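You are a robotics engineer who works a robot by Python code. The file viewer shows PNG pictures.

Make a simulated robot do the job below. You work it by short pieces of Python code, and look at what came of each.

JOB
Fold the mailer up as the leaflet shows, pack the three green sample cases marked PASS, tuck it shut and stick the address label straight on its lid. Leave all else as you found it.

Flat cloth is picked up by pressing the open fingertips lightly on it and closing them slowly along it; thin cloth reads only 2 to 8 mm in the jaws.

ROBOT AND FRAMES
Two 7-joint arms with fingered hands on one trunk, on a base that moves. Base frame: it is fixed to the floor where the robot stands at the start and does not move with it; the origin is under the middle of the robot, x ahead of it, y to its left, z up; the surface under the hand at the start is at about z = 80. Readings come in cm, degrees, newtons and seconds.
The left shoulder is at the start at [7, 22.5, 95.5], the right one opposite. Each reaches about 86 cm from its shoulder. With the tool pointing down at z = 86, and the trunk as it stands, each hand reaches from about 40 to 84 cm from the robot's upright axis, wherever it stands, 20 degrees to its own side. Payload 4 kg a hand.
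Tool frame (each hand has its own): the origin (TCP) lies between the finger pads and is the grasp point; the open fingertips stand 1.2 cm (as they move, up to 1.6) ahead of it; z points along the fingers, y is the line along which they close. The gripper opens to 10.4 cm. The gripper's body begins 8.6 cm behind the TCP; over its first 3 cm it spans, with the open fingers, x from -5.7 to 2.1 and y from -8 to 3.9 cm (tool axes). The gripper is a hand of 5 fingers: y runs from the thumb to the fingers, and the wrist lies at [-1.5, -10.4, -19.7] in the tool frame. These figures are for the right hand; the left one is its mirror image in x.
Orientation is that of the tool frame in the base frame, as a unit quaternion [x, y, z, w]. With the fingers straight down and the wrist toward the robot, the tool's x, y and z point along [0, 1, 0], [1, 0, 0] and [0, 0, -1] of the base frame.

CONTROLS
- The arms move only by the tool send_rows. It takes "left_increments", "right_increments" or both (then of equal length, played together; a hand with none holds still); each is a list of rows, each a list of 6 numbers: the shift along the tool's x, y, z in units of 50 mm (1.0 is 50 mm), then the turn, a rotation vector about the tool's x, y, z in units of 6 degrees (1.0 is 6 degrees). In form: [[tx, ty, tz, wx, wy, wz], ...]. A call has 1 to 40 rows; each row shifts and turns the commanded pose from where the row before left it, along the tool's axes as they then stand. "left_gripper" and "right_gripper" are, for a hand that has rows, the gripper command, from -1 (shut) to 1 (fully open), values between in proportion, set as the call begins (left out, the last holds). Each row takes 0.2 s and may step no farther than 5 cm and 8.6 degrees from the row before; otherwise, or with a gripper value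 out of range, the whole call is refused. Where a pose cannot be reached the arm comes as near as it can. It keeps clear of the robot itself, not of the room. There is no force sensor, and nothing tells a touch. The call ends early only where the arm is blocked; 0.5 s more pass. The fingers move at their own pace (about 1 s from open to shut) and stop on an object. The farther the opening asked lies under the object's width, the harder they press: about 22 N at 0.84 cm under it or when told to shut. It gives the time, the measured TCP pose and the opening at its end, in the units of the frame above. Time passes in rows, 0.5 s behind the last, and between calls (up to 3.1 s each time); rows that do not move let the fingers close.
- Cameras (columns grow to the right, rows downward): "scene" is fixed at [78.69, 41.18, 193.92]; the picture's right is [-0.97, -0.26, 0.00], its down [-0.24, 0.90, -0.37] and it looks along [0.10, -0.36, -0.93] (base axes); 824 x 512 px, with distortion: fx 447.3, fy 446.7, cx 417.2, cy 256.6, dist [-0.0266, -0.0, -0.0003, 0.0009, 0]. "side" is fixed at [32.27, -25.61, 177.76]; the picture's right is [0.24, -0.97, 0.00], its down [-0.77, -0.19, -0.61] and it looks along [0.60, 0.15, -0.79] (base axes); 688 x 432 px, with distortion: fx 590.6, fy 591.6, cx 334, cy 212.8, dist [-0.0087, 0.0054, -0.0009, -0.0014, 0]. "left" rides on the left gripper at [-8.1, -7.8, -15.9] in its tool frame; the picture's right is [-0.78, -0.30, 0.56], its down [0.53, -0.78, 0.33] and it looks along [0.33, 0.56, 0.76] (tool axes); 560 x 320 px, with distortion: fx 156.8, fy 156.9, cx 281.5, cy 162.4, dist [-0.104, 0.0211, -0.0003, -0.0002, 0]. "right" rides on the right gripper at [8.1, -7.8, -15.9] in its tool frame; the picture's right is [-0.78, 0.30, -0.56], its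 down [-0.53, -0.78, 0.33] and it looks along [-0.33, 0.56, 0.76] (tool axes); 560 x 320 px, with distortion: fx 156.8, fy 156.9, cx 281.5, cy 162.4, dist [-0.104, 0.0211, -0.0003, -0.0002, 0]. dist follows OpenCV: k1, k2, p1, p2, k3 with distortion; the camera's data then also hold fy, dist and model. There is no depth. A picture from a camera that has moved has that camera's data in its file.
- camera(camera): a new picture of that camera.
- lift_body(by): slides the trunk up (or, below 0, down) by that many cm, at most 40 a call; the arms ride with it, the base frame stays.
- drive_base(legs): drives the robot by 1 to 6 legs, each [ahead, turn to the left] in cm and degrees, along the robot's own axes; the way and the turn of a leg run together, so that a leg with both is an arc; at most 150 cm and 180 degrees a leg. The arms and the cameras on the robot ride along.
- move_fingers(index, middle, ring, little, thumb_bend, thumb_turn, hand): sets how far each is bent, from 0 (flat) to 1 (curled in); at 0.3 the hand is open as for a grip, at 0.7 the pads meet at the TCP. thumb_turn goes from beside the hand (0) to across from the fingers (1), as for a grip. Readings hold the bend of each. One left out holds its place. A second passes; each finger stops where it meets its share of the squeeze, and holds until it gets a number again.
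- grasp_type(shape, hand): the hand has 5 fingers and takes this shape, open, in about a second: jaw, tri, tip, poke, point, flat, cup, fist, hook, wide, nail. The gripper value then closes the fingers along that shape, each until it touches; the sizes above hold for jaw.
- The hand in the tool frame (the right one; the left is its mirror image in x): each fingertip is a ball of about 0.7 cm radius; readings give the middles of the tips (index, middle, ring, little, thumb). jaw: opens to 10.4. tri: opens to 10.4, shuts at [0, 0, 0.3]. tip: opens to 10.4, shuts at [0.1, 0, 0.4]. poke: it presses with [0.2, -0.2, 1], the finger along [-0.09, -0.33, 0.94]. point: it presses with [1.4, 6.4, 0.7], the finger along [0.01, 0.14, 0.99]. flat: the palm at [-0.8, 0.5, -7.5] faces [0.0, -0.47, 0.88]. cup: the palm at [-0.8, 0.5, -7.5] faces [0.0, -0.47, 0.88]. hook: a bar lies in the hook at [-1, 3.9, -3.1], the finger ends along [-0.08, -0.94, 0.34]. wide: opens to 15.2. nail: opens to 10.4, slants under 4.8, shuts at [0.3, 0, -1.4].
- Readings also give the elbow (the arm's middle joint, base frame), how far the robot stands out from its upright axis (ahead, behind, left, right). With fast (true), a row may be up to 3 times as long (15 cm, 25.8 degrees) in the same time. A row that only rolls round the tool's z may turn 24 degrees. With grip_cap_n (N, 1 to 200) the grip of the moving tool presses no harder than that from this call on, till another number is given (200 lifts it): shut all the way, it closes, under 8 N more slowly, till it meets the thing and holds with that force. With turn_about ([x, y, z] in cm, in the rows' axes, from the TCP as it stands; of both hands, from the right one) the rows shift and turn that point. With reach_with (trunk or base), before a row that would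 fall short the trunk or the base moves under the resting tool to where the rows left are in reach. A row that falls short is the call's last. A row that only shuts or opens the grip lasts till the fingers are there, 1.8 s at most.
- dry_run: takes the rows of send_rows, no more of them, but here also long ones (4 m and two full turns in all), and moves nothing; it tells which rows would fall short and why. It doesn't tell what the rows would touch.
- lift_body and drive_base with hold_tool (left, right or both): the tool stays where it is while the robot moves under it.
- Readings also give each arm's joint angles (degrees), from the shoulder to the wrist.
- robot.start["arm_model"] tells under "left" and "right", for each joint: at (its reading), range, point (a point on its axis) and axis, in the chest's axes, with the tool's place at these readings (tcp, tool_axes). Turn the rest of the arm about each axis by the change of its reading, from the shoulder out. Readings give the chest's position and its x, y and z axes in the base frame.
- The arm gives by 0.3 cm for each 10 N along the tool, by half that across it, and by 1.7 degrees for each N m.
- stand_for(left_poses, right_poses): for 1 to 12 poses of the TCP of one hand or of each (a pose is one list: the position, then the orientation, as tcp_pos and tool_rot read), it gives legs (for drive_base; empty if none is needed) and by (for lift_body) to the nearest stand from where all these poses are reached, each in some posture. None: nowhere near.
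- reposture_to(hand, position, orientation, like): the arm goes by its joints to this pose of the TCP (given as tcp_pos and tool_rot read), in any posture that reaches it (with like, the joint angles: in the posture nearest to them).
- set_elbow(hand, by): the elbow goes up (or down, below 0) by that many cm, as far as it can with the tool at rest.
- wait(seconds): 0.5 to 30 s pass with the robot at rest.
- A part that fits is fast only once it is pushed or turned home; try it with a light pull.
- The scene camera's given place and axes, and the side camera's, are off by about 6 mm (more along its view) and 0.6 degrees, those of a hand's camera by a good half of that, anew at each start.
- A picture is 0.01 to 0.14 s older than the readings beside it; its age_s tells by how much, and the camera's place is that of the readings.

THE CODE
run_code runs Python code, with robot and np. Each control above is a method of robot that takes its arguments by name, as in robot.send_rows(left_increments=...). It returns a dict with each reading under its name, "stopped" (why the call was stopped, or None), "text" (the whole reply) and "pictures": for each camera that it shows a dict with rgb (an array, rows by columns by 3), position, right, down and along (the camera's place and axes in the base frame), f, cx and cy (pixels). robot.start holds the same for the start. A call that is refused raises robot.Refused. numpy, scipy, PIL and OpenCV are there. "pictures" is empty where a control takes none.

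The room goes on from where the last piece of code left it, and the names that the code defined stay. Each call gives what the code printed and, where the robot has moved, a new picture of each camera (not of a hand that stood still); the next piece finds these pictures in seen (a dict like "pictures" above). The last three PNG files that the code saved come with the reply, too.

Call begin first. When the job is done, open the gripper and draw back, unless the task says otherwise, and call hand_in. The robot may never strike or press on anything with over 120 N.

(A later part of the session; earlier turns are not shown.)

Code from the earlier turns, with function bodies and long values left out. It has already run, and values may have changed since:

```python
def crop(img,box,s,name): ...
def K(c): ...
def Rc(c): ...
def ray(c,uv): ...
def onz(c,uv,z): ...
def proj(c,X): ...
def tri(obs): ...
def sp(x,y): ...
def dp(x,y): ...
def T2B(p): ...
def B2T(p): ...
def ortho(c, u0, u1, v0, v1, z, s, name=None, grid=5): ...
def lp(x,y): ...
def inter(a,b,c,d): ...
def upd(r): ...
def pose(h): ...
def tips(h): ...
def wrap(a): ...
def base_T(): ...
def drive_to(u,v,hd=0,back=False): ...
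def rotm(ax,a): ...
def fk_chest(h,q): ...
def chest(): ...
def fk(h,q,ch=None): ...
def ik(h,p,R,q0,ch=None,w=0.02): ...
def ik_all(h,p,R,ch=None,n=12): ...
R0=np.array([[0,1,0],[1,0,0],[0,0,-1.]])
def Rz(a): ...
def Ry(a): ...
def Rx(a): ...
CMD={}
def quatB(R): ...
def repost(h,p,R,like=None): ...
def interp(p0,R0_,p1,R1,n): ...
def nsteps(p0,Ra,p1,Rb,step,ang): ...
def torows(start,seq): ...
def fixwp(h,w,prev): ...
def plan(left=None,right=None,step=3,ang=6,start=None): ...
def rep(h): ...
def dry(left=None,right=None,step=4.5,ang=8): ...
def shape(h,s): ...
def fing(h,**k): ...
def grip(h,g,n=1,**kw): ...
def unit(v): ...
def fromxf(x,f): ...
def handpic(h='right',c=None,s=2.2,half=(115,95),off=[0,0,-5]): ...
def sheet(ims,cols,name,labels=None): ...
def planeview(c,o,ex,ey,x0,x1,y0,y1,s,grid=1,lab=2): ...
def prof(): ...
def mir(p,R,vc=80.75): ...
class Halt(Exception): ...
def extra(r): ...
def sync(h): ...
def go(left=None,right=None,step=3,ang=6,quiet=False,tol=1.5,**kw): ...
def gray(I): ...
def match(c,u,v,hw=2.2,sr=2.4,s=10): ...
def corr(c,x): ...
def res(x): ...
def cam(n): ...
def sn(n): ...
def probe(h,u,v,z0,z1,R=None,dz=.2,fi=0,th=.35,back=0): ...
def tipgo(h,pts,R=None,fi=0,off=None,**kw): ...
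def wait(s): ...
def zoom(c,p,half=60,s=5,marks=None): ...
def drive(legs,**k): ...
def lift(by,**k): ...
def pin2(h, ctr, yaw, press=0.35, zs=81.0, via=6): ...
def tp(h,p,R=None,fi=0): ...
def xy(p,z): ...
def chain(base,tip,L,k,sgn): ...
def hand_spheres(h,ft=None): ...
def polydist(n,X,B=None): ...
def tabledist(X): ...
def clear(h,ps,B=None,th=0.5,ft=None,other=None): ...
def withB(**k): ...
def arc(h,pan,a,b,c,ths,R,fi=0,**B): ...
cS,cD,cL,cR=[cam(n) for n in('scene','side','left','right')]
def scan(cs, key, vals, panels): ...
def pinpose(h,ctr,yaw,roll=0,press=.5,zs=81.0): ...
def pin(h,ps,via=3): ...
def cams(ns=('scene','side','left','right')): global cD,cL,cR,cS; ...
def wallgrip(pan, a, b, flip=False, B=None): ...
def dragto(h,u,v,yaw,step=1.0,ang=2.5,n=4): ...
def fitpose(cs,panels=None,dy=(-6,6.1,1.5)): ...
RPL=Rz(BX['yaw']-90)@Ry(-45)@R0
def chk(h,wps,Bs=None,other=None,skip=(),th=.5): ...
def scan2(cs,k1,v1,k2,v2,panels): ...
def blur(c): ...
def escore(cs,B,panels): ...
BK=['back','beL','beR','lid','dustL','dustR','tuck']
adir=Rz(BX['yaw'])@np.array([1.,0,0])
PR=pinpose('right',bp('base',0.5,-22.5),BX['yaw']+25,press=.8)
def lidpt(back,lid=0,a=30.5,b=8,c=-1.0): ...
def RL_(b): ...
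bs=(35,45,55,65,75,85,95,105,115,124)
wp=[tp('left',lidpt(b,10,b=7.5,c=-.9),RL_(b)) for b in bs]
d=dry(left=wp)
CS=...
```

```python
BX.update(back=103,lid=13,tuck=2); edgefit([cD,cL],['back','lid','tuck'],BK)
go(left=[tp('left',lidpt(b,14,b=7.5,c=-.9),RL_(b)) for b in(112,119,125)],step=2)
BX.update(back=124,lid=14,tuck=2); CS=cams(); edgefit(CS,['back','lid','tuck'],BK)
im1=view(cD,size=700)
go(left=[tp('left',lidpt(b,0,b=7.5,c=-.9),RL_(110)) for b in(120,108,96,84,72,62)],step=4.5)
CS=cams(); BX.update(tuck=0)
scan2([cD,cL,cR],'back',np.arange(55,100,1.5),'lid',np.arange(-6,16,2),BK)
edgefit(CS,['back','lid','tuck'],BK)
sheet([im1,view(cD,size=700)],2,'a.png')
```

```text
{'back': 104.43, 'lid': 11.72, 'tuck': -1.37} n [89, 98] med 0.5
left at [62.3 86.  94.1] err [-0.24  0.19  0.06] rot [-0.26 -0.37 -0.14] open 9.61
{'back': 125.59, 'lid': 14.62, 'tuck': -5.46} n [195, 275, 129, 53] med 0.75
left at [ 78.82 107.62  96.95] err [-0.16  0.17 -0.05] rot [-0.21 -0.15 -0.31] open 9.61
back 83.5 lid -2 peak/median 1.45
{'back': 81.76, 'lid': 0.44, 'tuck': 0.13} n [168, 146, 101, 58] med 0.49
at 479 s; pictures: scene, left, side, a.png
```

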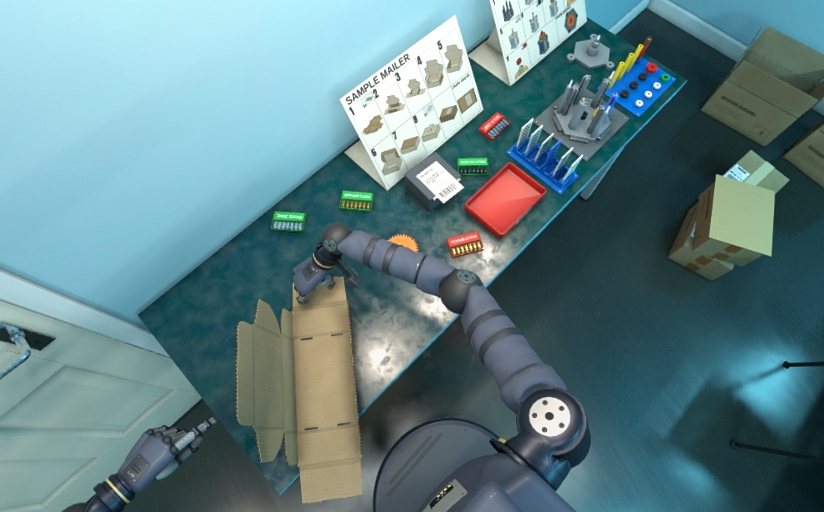

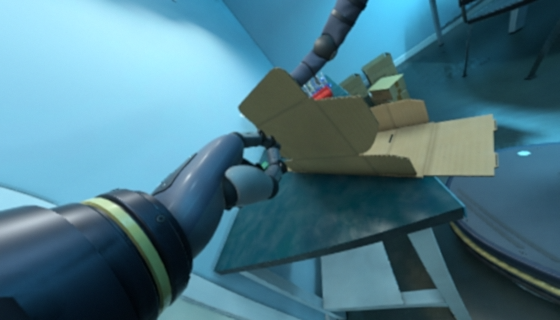

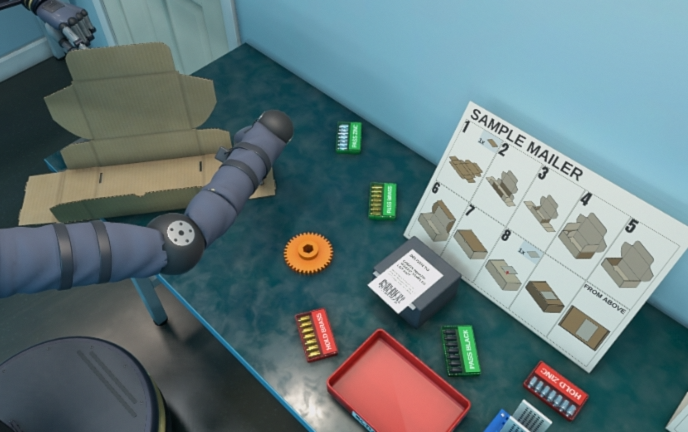

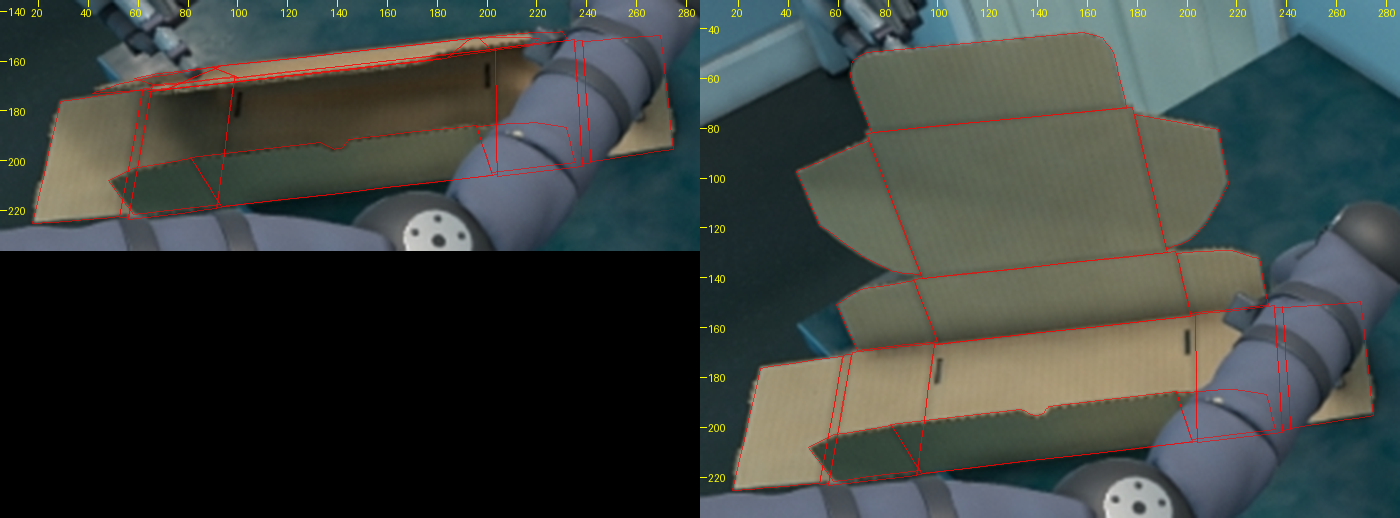

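```python
go(left=[CMD['left'][0]+[-3,6,0],([72,118,98],Rz(-37)@Ry(-20)@R0)],right=[CMD['right'][0]+[0,0,14],([84,55,100],Rz(53)@R0)])
drive([[-12,0]])
CS=cams(); edgefit(CS,['u','v','yaw','front','back','lid'])
def pathchk(h,wps,th=.8,other=None,skip=(),B=None,step=1.5):
    seq=plan(**{h:wps},step=step,ang=5)[h]; worst={}
    for i,s in enumerate(seq):
        for k,v in clear(h,s,B,th=th,other=other).items():
            if k[1] not in skip and v<worst.get(k,(9,))[0]: worst[k]=(v,i)
    print(h,len(seq),worst); return worst
PR=pinpose('right',bp('base',0,-3.5),BX['yaw'],press=.7)
wpR=[(PR[0]+[0,0,14]-4*adir,PR[1]),(PR[0]+[0,0,4],PR[1]),PR]
pathchk('right',wpR,skip=('base','table'))
def RB(yaw,pitch=0,roll=0): return Rz(BX['yaw']+yaw)@Ry(-pitch)@Rx(roll)@R0
def armchk(h,wps,Bs,other=None,th=.6,skip=()):
    worst={}
    for i,(w,B) in enumerate(zip(wps,Bs)):
        for k,v in clear(h,w,B,th=th,other=other).items():
            if k[1] not in skip and v<worst.get(k,(9,))[0]: worst[k]=(v,i)
    print(h,worst); return worst
def eararc(h,pan,ths,yaws,pitch=22,r=5.3,hz=4.0):
    s=1 if pan[-1]=='L' else -1; sa=1 if pan[0]=='b' else -1
    Bs=[withB(**{pan:t}) for t in ths]
    return [tp(h,bp(pan,sa*(7.4+hz),s*(11.25+r),-.85,B),RB(y,pitch)) for B,y in zip(Bs,yaws)],Bs
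ths=np.arange(0,121,10)
wb,Bb=eararc('left','beL',ths,np.linspace(-95,-70,len(ths))); armchk('left',wb,Bb,PR)
wf,Bf=eararc('left','feL',ths,np.linspace(-80,-80,len(ths))); armchk('left',wf,[dict(B,beL=80) for B in Bf],PR)
dry(left=wb[::2]+wf[::2])
```

```text
left at [ 71.73 118.2   98.17] err [-0.27  0.2   0.17] rot [-0.11 -0.36 -0.24] open 9.61
right at [ 84.17  55.06 100.05] err [0.17 0.06 0.05] rot [0.12 0.11 0.26] open 6.16
base [13.36 81.2   1.7 ] []
{'u': 72.9, 'v': 82.19, 'yaw': 53.11, 'front': 83.38, 'back': 82.53, 'lid': -0.66} n [595, 341, 385, 439] med 0.5
right 27 {}
left {('index3', 'beL'): (0.0, 0), ('index2', 'beL'): (0.0, 0)}
left {('index3', 'feL'): (-0.0, 0), ('index2', 'feL'): (-0.0, 0)}
every row is in reach
left fingertips at the last pose, as now bent (base frame): [[97.8, 42.1, 85.1], [95.1, 50.5, 87.8], [96.1, 51.8, 88.2], [97.0, 52.5, 88.6], [95.3, 45.1, 86.4]]
at 485 s; pictures: scene, right, left, side
```

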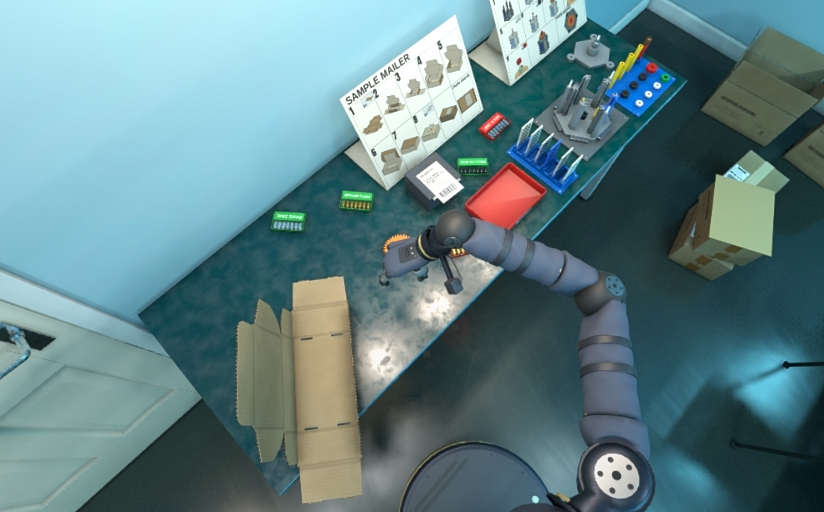

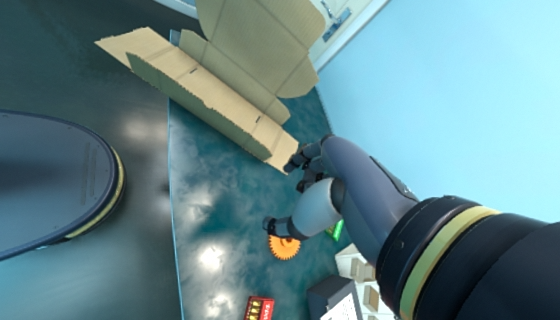

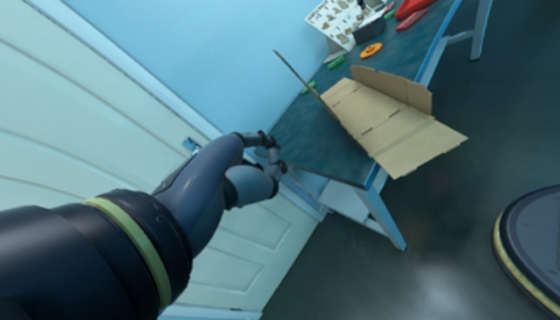

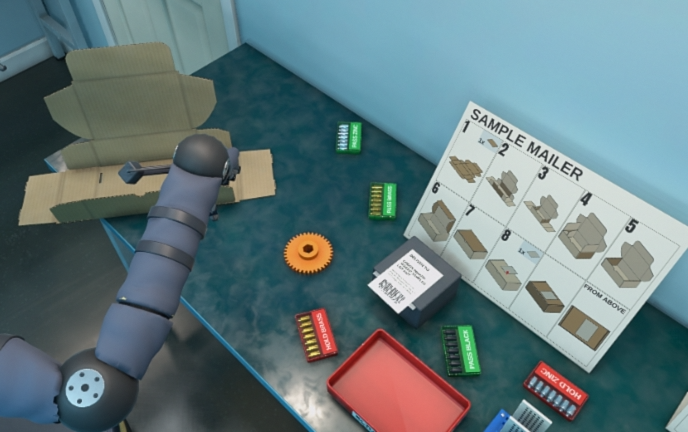

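```python
go(right=wpR[:2],quiet=True); pin('right',PR,via=0)
def shift(w,da=0,db=0,dz=0): return (w[0]+Rz(BX['yaw'])@np.array([da,db,dz]),w[1])
ap=[shift(wb[0],2,6,2),shift(wb[0],1.2,0,0)]
pathchk('left',ap,other=PR); go(left=ap)
go(left=wb[:7],step=1.2); BX['beL']=55
CS=cams(); scan2([cS,cL,cR],'back',np.arange(78,100,2),'beL',np.arange(30,76,3),['back','beL','beR','lid','dustL','dustR','tuck']); edgefit(CS,['u','v','yaw','back','beL'])
sheet([view(cS,size=700),view(cL,size=800)],2,'a.png')
```

```text
right pin [78.04 83.3  81.07 73.39 77.19 81.15] err [0.05 0.17 0.78]
left 17 {}
left at [ 62.29 104.68  82.01] err [ 0.07 -0.18  0.13] rot [ 0.22 -0.03  0.33] open 9.61
left at [59.13 97.95 82.65] err [0.04 0.02 0.12] rot [-0.02 -0.35  0.41] open 9.61
back 90 beL 60 peak/median 1.43
{'u': 72.99, 'v': 82.19, 'yaw': 52.97, 'back': 89.47, 'beL': 61.21} n [443, 294, 188, 221] med 0.51
at 495 s; pictures: scene, right, left, side, a.png
```

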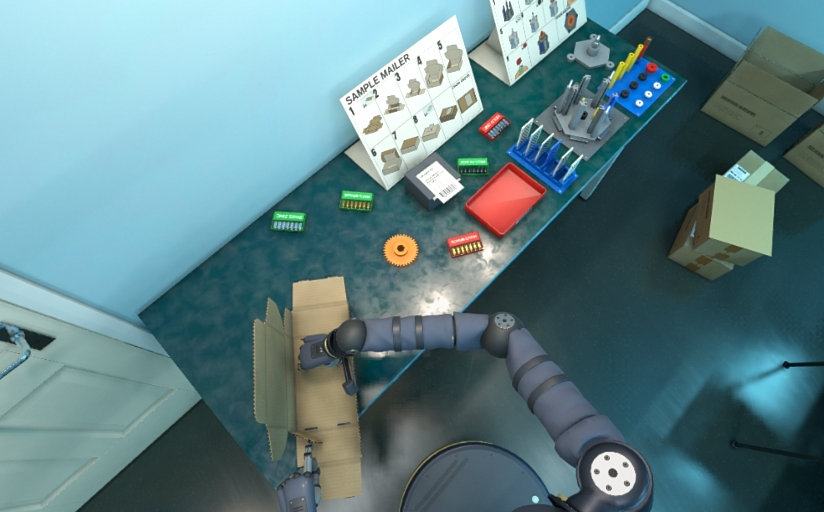

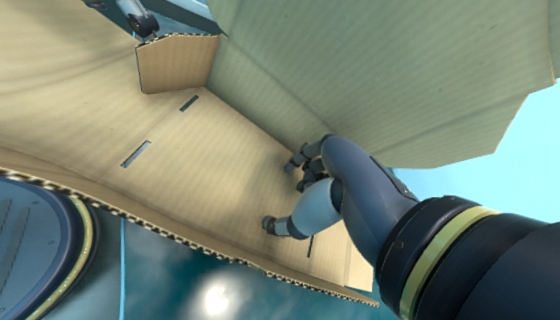

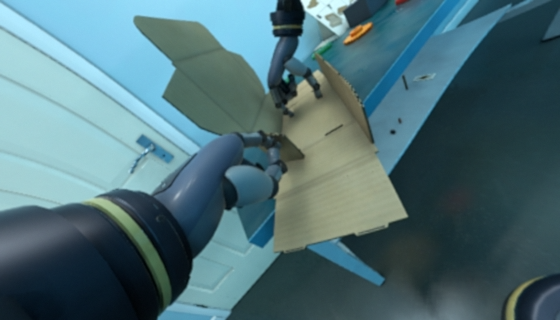

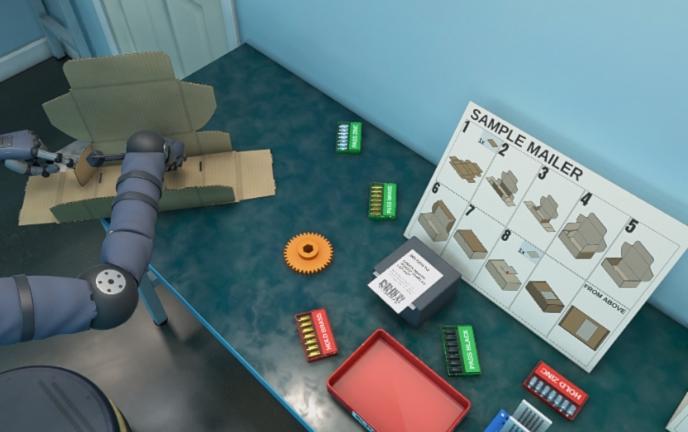

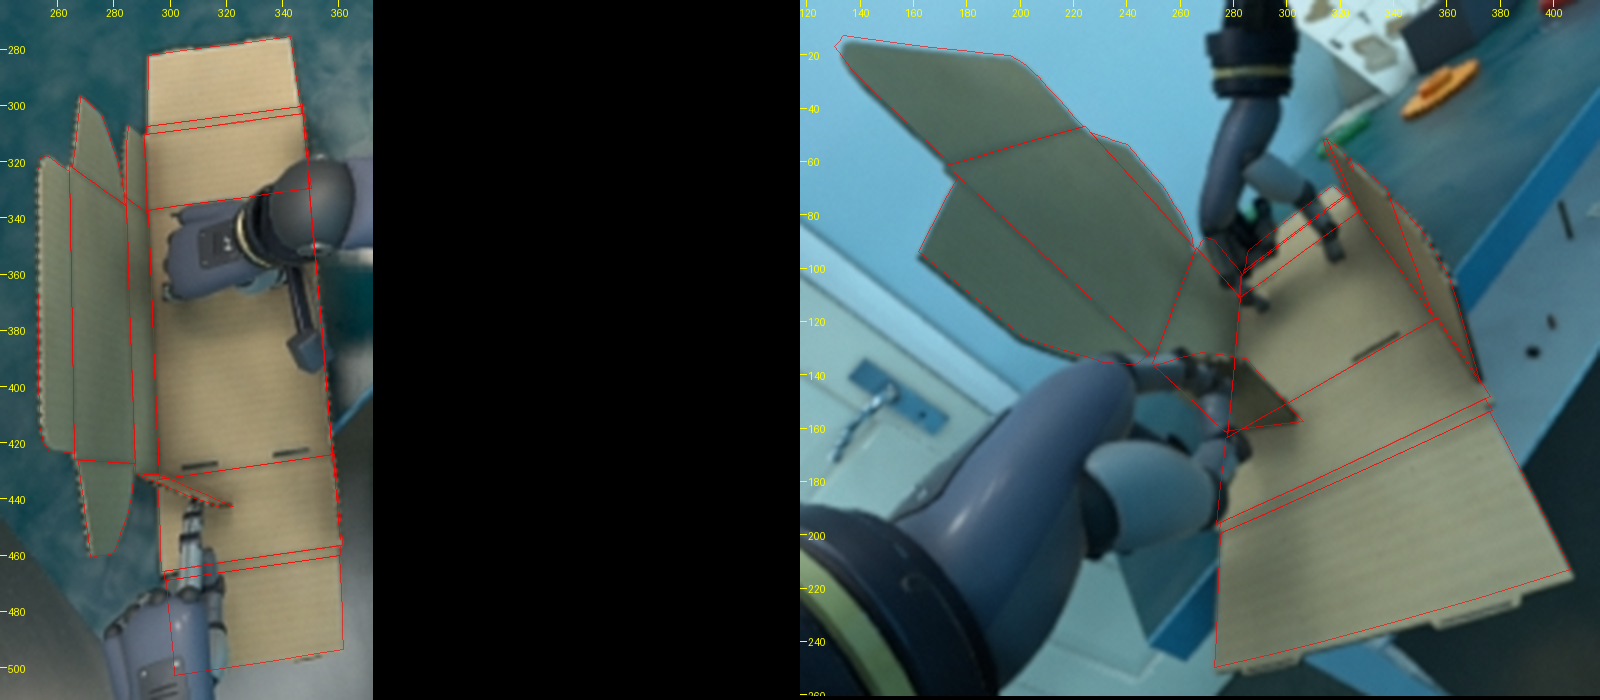

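```python
BX['back']=86
wb,Bb=eararc('left','beL',ths,np.linspace(-95,-70,len(ths)))
go(left=wb[7:]+[shift(wb[-1],0,4.5,0),shift(wb[-1],0,9,1)],step=4.6)
CS=cams(); scan2([cS,cL,cR],'back',np.arange(74,96,2),'beL',np.arange(56,101,3),['back','beL','beR','lid','dustL','dustR','tuck']); edgefit(CS,['u','v','yaw','back','beL','front'])
BX['front']=BX['front']+0; f0=BX['front']
wf0,_=eararc('left','feL',[0],[-85]); BX['front']=87
wf,Bf=eararc('left','feL',ths,np.linspace(-85,-80,len(ths))); BX['front']=f0
ap=[shift(CMD['left'],0,4,2),shift(wf0[0],-2,5,2),shift(wf0[0],-1.2,0,0)]
w=pathchk('left',ap,other=PR,th=.3); armchk('left',wf,Bf,PR)
if not w:
    go(left=ap); go(left=wf[:-3],step=1.5); go(left=wf[-3:]+[shift(wf[-1],0,4.5,0),shift(wf[-1],0,9,1)],step=4.6)
    CS=cams(); scan2([cS,cL,cR],'front',np.arange(74,96,2),'feL',np.arange(56,101,3),['front','feL','feR']); edgefit(CS,['u','v','yaw','back','beL','front','feL'])
sheet([view(cS,size=700),view(cR,size=800)],2,'a.png')
```

```text
left at [54.79 98.27 83.62] err [-0.04 -0.07  0.23] rot [-0.   -0.22 -0.03] open 9.61
back 82 beL 71 peak/median 1.73
{'u': 73.01, 'v': 82.23, 'yaw': 52.89, 'back': 81.83, 'beL': 71.78, 'front': 82.82} n [493, 334, 189, 214] med 0.51
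left 15 {}
left {('index3', 'feL'): (-0.1, 0), ('index2', 'feL'): (-0.1, 0)}
left hand would fall short: row 4, 5 (row 4: joint 4 at its end (1 is at the shoulder); short by 3.1 cm and 4.0 degrees; another posture of the arm reaches the last pose; with reach_with the robot looks for a place from which the rows are in reach)
left fingertips at the last pose, as now bent (base frame): [[88.7, 46.1, 84.4], [86.8, 54.7, 87.1], [87.9, 55.9, 87.6], [88.9, 56.6, 87.9], [86.5, 49.3, 85.8]]
Traceback (most recent call last):
  File "code52", line 12, in <module>
    go(left=ap); go(left=wf[:-3],step=1.5); go(left=wf[-3:]+[shift(wf[-1],0,4.5,0),shift(wf[-1],0,9,1)],step=4.6)
    ~~^^^^^^^^^
  File "code16", line 12, in go
    if not d['text'].startswith('every row is in reach'): print(d['text']); raise Halt('dry run')
                                                                            ^^^^^^^^^^^^^^^^^^^^^
Halt: dry run
at 497 s; pictures: scene, left, side
```

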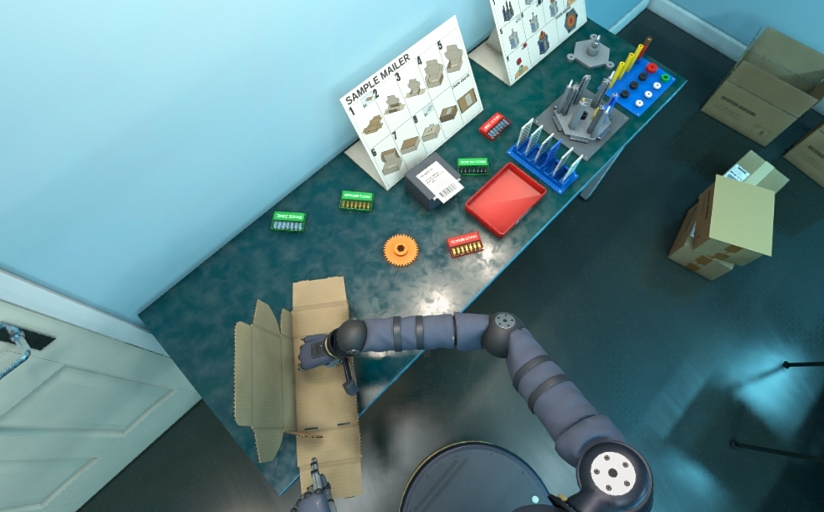

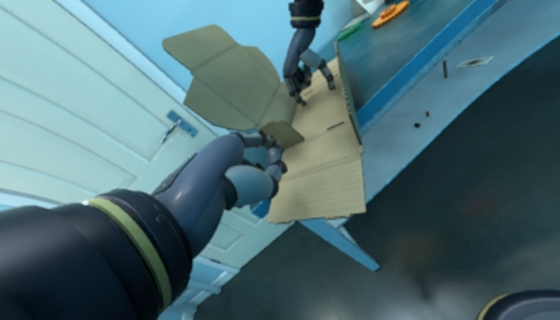

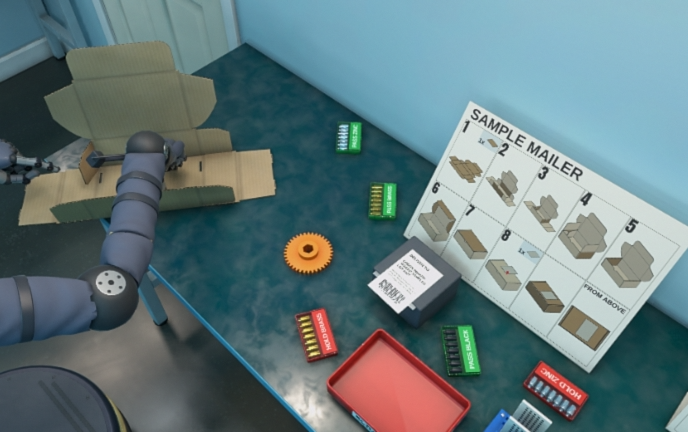

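```python
keepR=CMD['right']
r=drive([[-6,0]],hold_tool='right'); print(pose('right')[0]-keepR[0],tips('right')[[0,4]].ravel())
go(right=[CMD['right'][0]+[0,0,0.5]]); print(tips('right')[[0,4]].ravel())
```

```text
base [ 7.01 80.73  1.6 ] []
[0.02 0.14 0.81] [78.07 83.34 81.05 73.41 77.32 81.18]
right at [75.91 80.05 81.87] err [ 0.14 -0.24 -0.14] rot [ 0.11 -0.01  0.  ] open 6.42
[78.25 83.07 81.48 73.44 77.1  81.61]
at 500 s; pictures: scene, right, left, side
```

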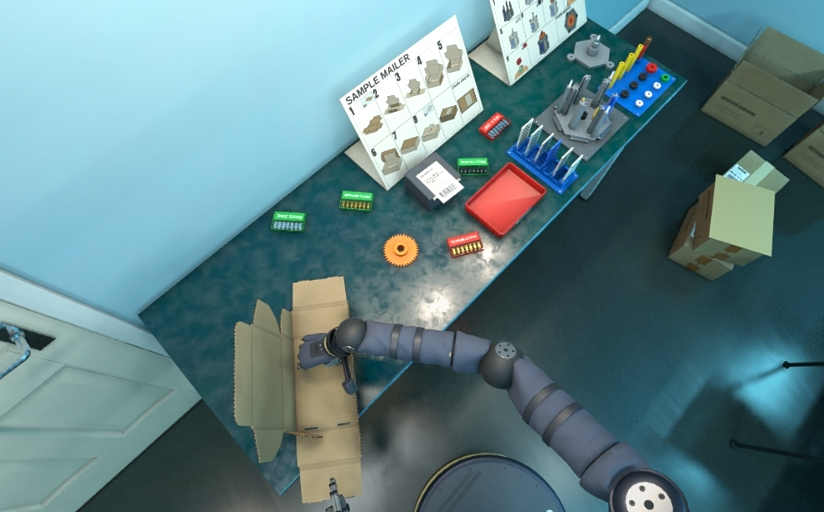

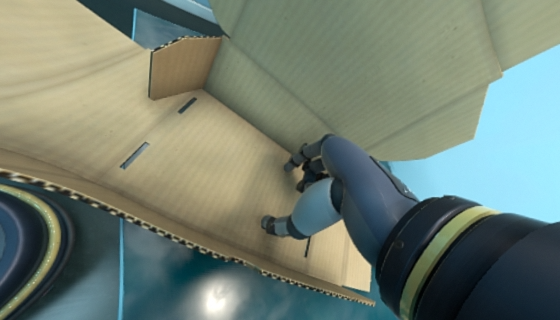

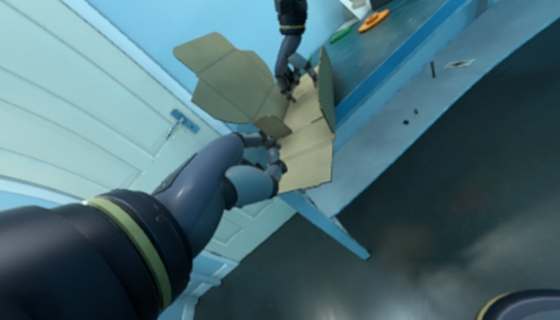

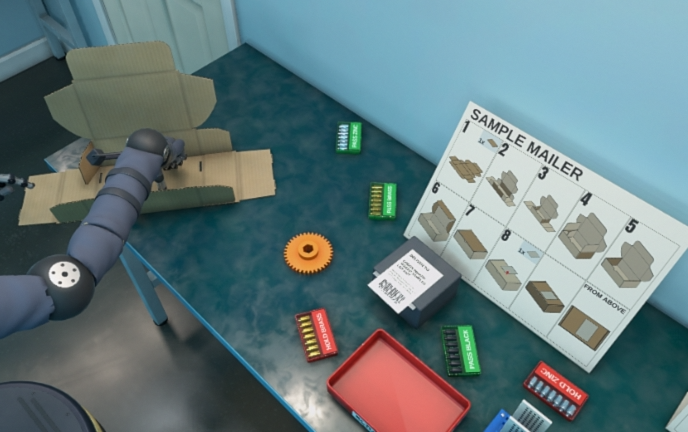

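```python
go(right=[CMD['right'][0]+[0,0,-1.15]],step=.5)
ths=np.arange(0,131,10)
wf0,_=eararc('left','feL',[0],[-85]); BX['front']=87
wf,Bf=eararc('left','feL',ths,np.linspace(-85,-85,len(ths))); BX['front']=f0
ap=[shift(wf0[0],-2,5,2),shift(wf0[0],-1.2,0,0)]
w=pathchk('left',ap,other=CMD['right'],th=.3); armchk('left',wf,Bf,CMD['right'])
if not w:
    go(left=ap); go(left=wf[:-3],step=1.5); go(left=wf[-3:]+[shift(wf[-1],0,4.5,0),shift(wf[-1],0,9,1)],step=4.6)
    CS=cams(); scan2([cS,cL,cR],'front',np.arange(74,96,2),'feL',np.arange(56,101,3),['front','feL','feR']); edgefit(CS,['u','v','yaw','back','beL','front','feL'])
sheet([view(cS,size=700),view(cR,size=800)],2,'a.png')
```

```text
right at [75.96 80.23 81.51] err [ 0.2  -0.06  0.65] rot [ 0.22 -0.13  0.  ] open 6.37
left 10 {}
left {('index3', 'feL'): (-0.1, 0), ('index2', 'feL'): (-0.1, 0), ('ring2', 'beL'): (0.3, 13), ('ring1', 'beL'): (0.3, 13)}
left at [49.76 88.47 81.94] err [ 0.13 -0.02  0.03] rot [0.02 0.18 0.03] open 9.61
left at [58.7  91.35 82.13] err [ 0.14 -0.04 -0.2 ] rot [-0.07 -0.05  0.04] open 0.0
left at [53.19 94.54 83.08] err [ 0.13 -0.06 -0.21] rot [-0.08 -0.07  0.06] open 0.0
front 84 feL 80 peak/median 1.36
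{'u': 73.04, 'v': 82.26, 'yaw': 53.03, 'back': 81.86, 'beL': 71.51, 'front': 82.29, 'feL': 80.96} n [522, 337, 182, 223] med 0.53
at 507 s; pictures: scene, right, left, side, a.png
```

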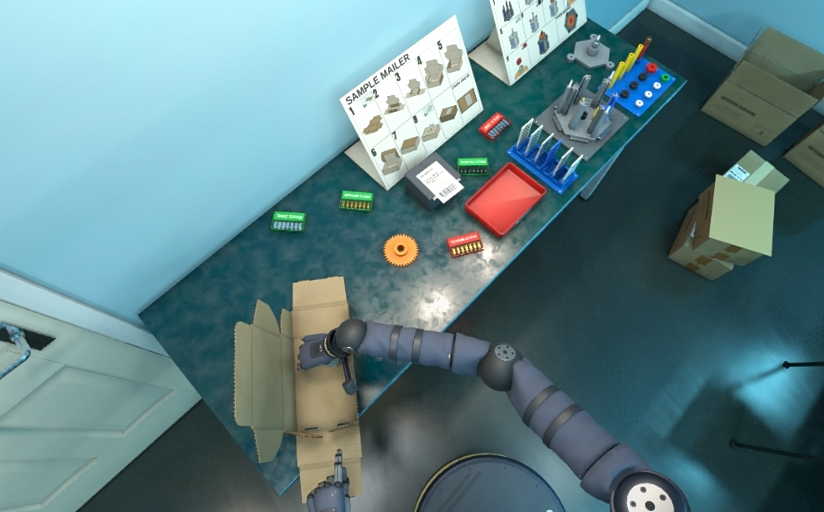

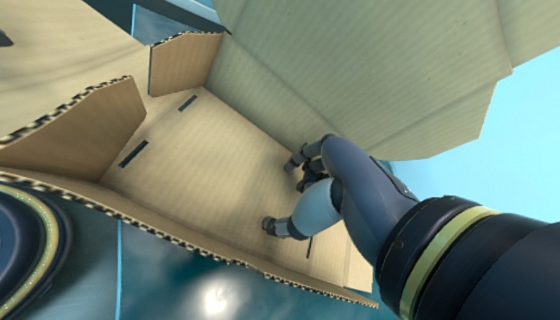

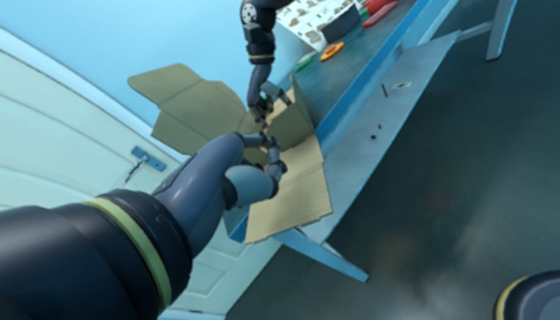

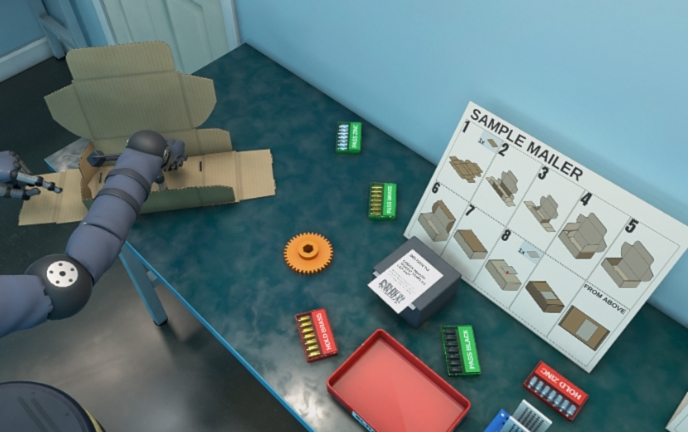

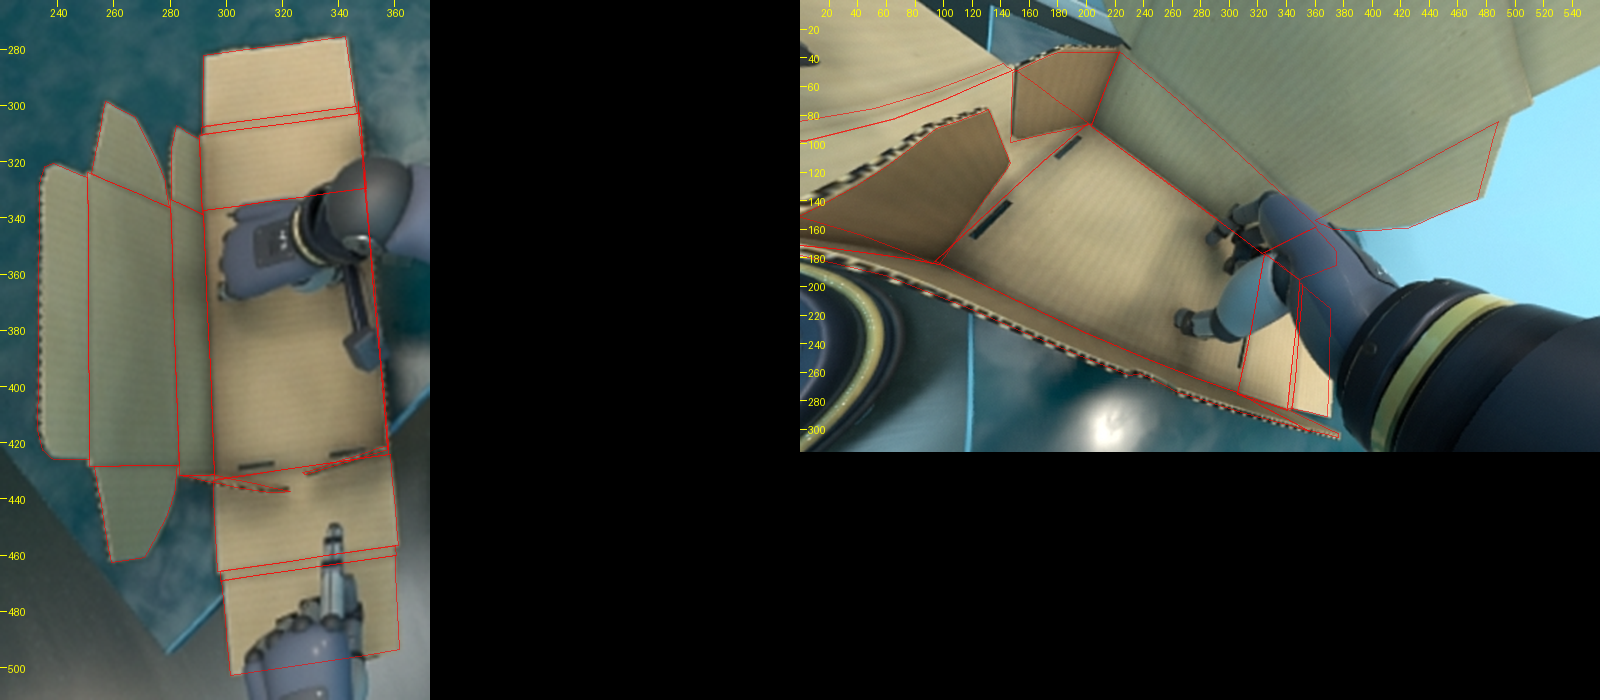

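```python
go(left=[shift(CMD['left'],0,5,6),([60,112,98],Rz(-40)@Ry(-20)@R0)],right=[CMD['right'][0]+[0,0,9.5]])
shape('right','jaw'); grip('right',-.2,n=5)
drive([[4,0]])
G=wallgrip('front',-11.9,1.0,B=withB(front=86)); G=(G[0],Rz(3)@G[1])
wp=[(G[0]-7*G[1][:,2],G[1]),G]; pathchk('right',wp)
go(right=wp,step=2)
grip('right',-1,n=6)
CS=cams(); fitpose(CS[:2]); edgefit(CS,['u','v','yaw','front'])
dragto('right',70,80.5,25)
CS=cams(); fitpose(CS[:2],dy=(-15,15.1,1.5))
view(cS,size=600).save('a.png')
```

```text
left at [ 60.06 111.93  97.91] err [ 0.06 -0.07 -0.09] rot [-0.09  0.12  0.08] open 0.0
right at [75.8  80.07 90.26] err [ 0.04 -0.22 -0.1 ] rot [-0.01 -0.11 -0.1 ] open 6.29
base [11.16 81.19  1.4 ] []
right 14 {}
right at [67.62 76.64 84.77] err [ 0.02 -0.06 -0.02] rot [-0.19  0.06  0.21] open 4.23
yaw 53.0344141466093 peak/median 1.52
{'u': 72.82, 'v': 82.32, 'yaw': 52.44} n [567, 352] med 0.74
{'u': 72.76, 'v': 82.32, 'yaw': 52.34, 'front': 83.43} n [568, 359, 353, 223] med 0.74
right at [62.89 78.02 84.67] err [ 0.06  0.14 -0.12] rot [ 0.24  0.17 -0.06] open 0.05
yaw 25.0 peak/median 1.71
{'u': 70.26, 'v': 80.13, 'yaw': 24.82} n [430, 280] med 0.52
at 524 s; pictures: scene, right, left, side, a.png
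```

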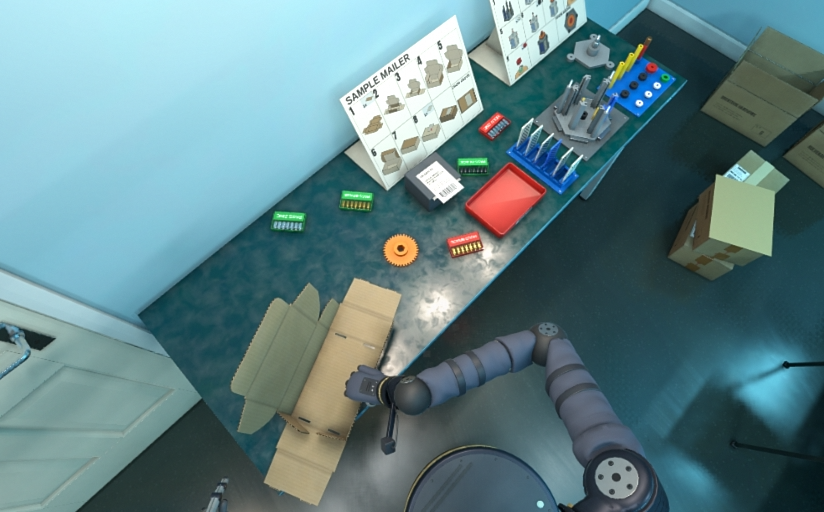

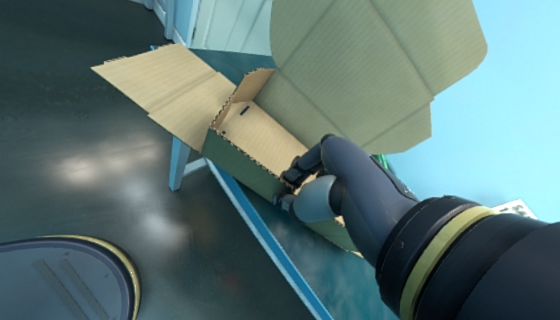

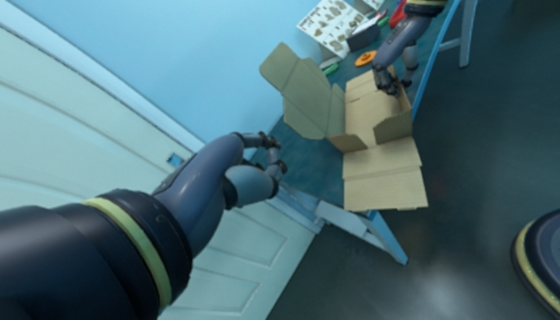

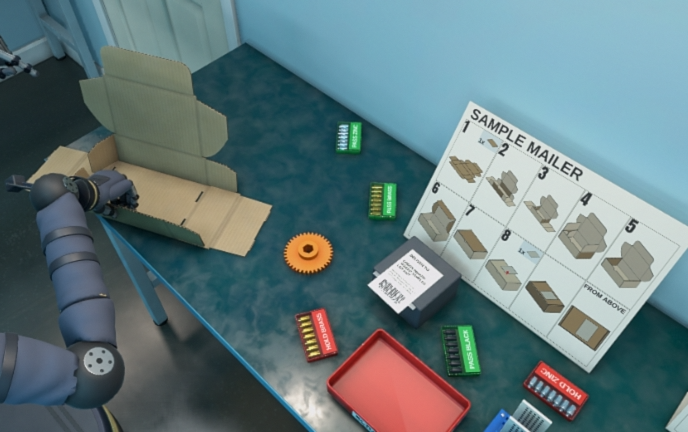

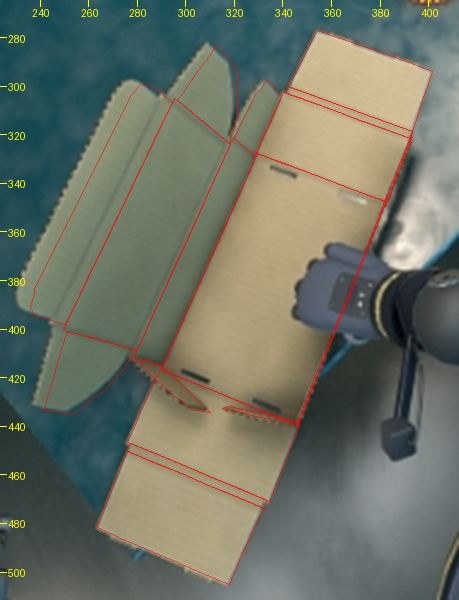

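```python
dragto('right',66.4,80.0,0)
CS=cams(); fitpose(CS[:2],['base','outL','inL','outR','inR'],dy=(-9,9.1,1.5))
grip('right',-.3,n=5)
go(right=[CMD['right'][0]+[-.5,0,8],([56,58,96],Rz(30)@R0)])
CS=cams(); fitpose(CS[:2],['base','outL','inL','outR','inR'],dy=(-3,3.1,1.5))
scan2(CS,'back',np.arange(66,90,1.5),'lid',np.arange(-6,8,2),BK)
scan(CS,'front',np.arange(66,92,1.),['front','feL','feR'])
edgefit(CS,['u','v','yaw','back','lid','beL','front','feL'])
sheet([view(cS,size=700),view(cD,size=700)],2,'a.png')
```

```text
right at [58.65 81.17 84.64] err [-0.06  0.1  -0.15] rot [-0.03 -0.17  0.29] open 0.04
yaw -3.0 peak/median 1.73
{'u': 66.33, 'v': 79.9, 'yaw': -3.49} n [192, 198] med 0.46
right at [55.92 57.95 95.87] err [-0.08 -0.05 -0.13] rot [0.36 0.02 0.  ] open 3.56
yaw -3.4887892389569934 peak/median 1.23
{'u': 66.28, 'v': 79.53, 'yaw': -3.57} n [233, 191] med 0.52
back 79.5 lid -2 peak/median 1.40
front 83.0 peak/median 1.44
{'u': 66.23, 'v': 79.45, 'yaw': -3.53, 'back': 76.1, 'lid': 1.65, 'beL': 71.76, 'front': 83.01, 'feL': 80.05} n [500, 427, 308, 339] med 0.5
at 531 s; pictures: scene, right, side, a.png
```

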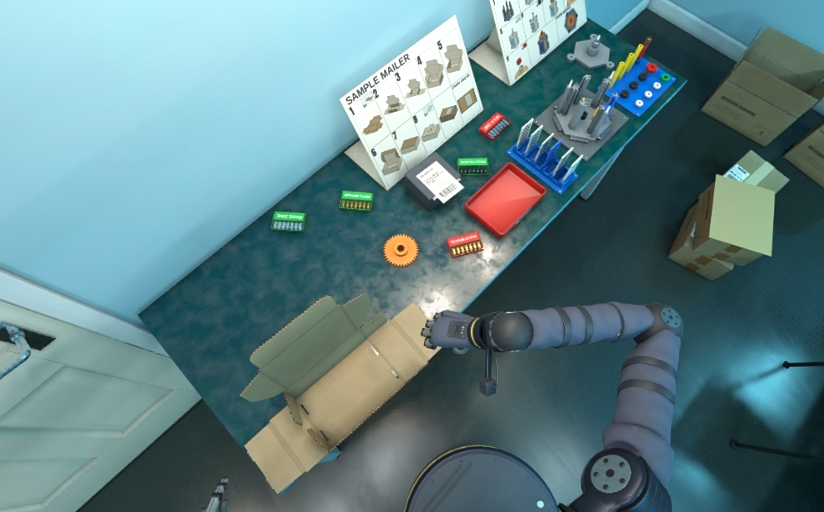

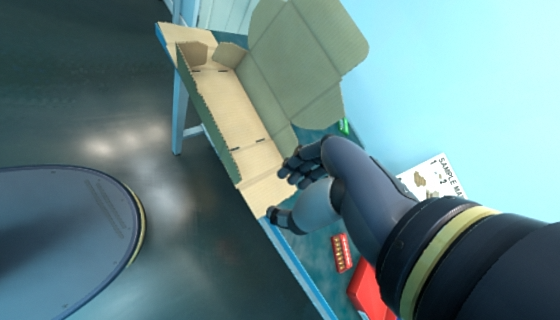

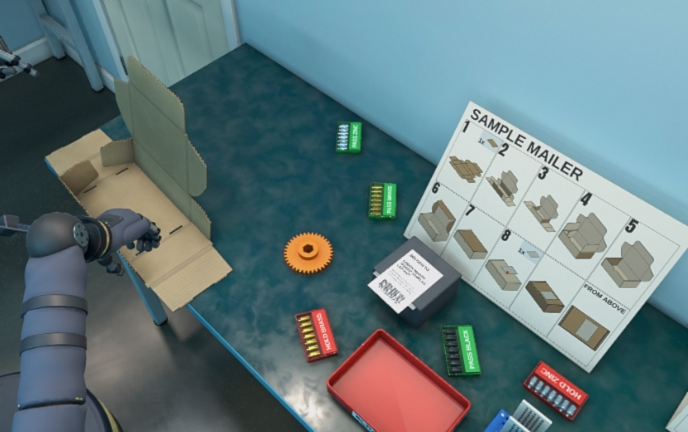

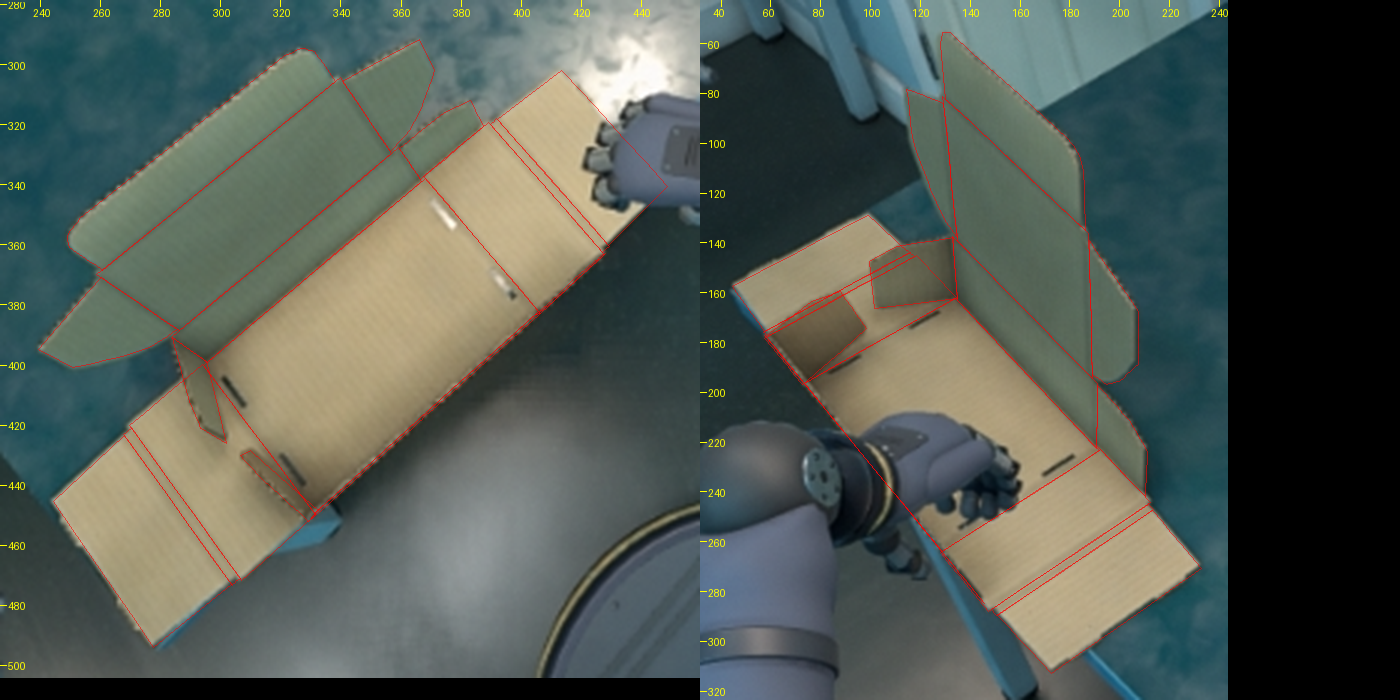

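```python
shape('left','tip'); grip('left',0.2,n=5); shape('right','point'); wait(.5)
PL=pinpose('left',bp('base',0.5,3.0),BX['yaw']-5,press=.7)
wpL=[(PL[0]+[-2,0,14],PL[1]),(PL[0]+[0,0,4],PL[1]),PL]
pathchk('left',wpL,skip=('base','table'),other=CMD['right'])
print('with back at 92',{k:v for k,v in clear('left',PL,withB(back=92,front=92)).items() if k[1] not in('base','table')})
b0=BX['back']; f0=BX['front']
def earplan(h,pan,yaws,wall,w1,ths=np.arange(0,131,10)):
    w0=BX[wall]; wp=[];Bs=[]
    for i,t in enumerate(ths):
        BX[wall]=w0+(w1-w0)*min(1,t/30); a,b=eararc(h,pan,[t],[np.interp(i,[0,len(ths)-1],yaws)]); wp+=a;Bs+=b
    BX[wall]=w0; return wp,Bs
wb,Bb=earplan('right','beR',(95,70),'back',87); armchk('right',wb,Bb,PL)
apb=[shift(wb[0],0,-10,6),shift(wb[0],2,-6,2),shift(wb[0],1.2,0,0)]; pathchk('right',apb,other=PL)
wf,Bf=earplan('right','feR',(85,85),'front',87); armchk('right',wf,[dict(B,beR=78) for B in Bf],PL)
dry(right=apb+wb[::3]); dry(left=wpL)
```

```text
left 30 {}
with back at 92 {}
right {('index3', 'beR'): (-0.1, 0), ('index2', 'beR'): (-0.1, 0)}
right 25 {}
right {('index3', 'feR'): (-0.1, 0), ('index2', 'feR'): (-0.2, 0)}
right hand would fall short: row 9, 10, 11 (row 9: the arm is stretched; short by 2.0 cm and 5.0 degrees; another posture of the arm reaches the last pose; with reach_with the robot looks for a place from which the rows are in reach)
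right fingertips at the last pose, as now bent (base frame): [[94.1, 26.4, 84.4], [88.8, 19.2, 87.2], [89.4, 17.8, 87.6], [90.0, 16.7, 87.9], [90.7, 24.3, 85.8]]
every row is in reach
left fingertips at the last pose, as now bent (base frame): [[102.1, 35.5, 80.1], [99.3, 38.9, 85.2], [100.1, 40.3, 86.0], [100.7, 41.2, 86.6], [96.1, 40.3, 80.1]]
at 537 s; pictures: scene, right, left, side
```

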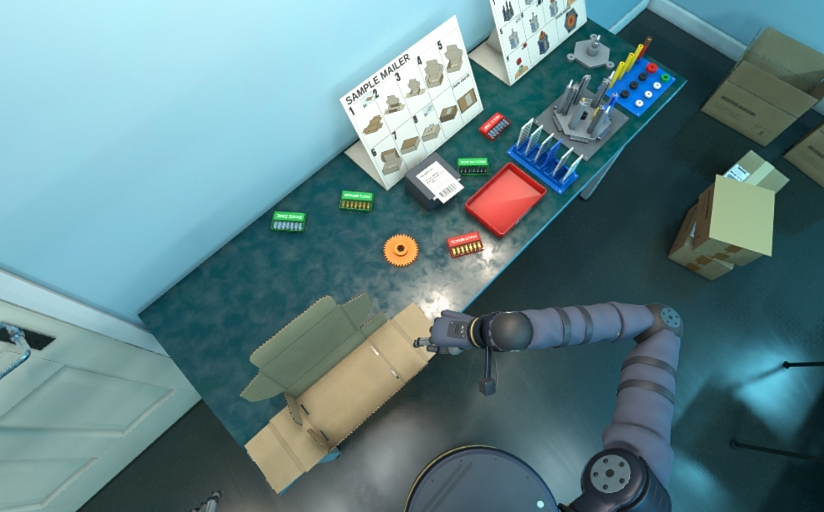

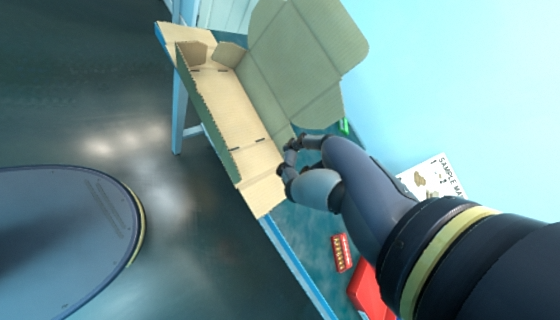

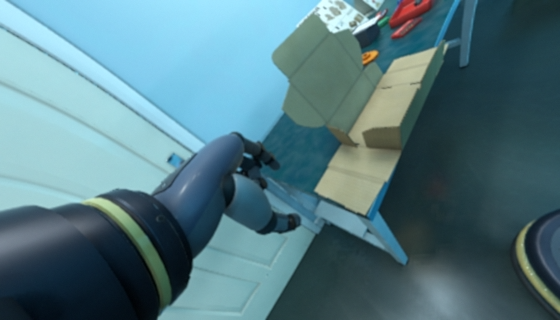

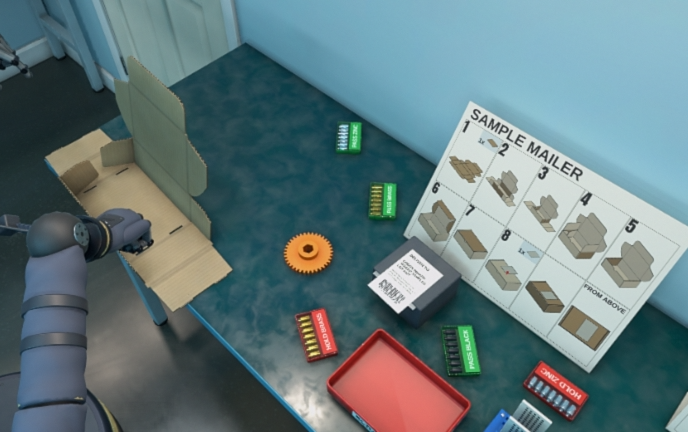

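```python
drive([[8,0]])
pathchk('left',wpL,skip=('base','table'),other=CMD['right'])
go(left=wpL[:2],quiet=True); pin('left',PL,via=0)
w=pathchk('right',apb,other=PL,th=.3)
if not w:
    go(right=apb); go(right=wb[:-3],step=1.5); go(right=wb[-3:]+[shift(wb[-1],0,-4.5,0),shift(wb[-1],0,-9,1)],step=4.6)
    CS=cams(); scan2([cS,cL,cR,cD],'back',np.arange(70,92,2),'beR',np.arange(56,101,3),BK); edgefit(CS,['u','v','yaw','back','lid','beL','front','beR'])
sheet([view(cS,size=700),view(cL,size=800)],2,'a.png')
```

```text
base [19.36 81.45  1.5 ] []
left 31 {}
left pin [70.75 81.84 81.17 62.96 83.24 81.07] err [-0.04  0.05  0.81]
right 23 {}
right at [76.76 56.6  81.74] err [-0.32  0.11  0.07] rot [ 0.01  0.01 -0.02] open 9.62
right at [67.05 62.33 82.3 ] err [-0.25  0.12  0.04] rot [-0.17 -0.09 -0.07] open 0.0
right at [66.77 55.97 83.37] err [-0.3   0.05  0.15] rot [-0.04 -0.26  0.09] open 9.58
back 80 beR 77 peak/median 1.49
{'u': 66.25, 'v': 79.42, 'yaw': -3.6, 'back': 79.34, 'lid': 0.76, 'beL': 71.44, 'front': 84.09, 'beR': 76.9} n [416, 326, 221, 269] med 0.5
at 553 s; pictures: scene, right, left, side, a.png
```

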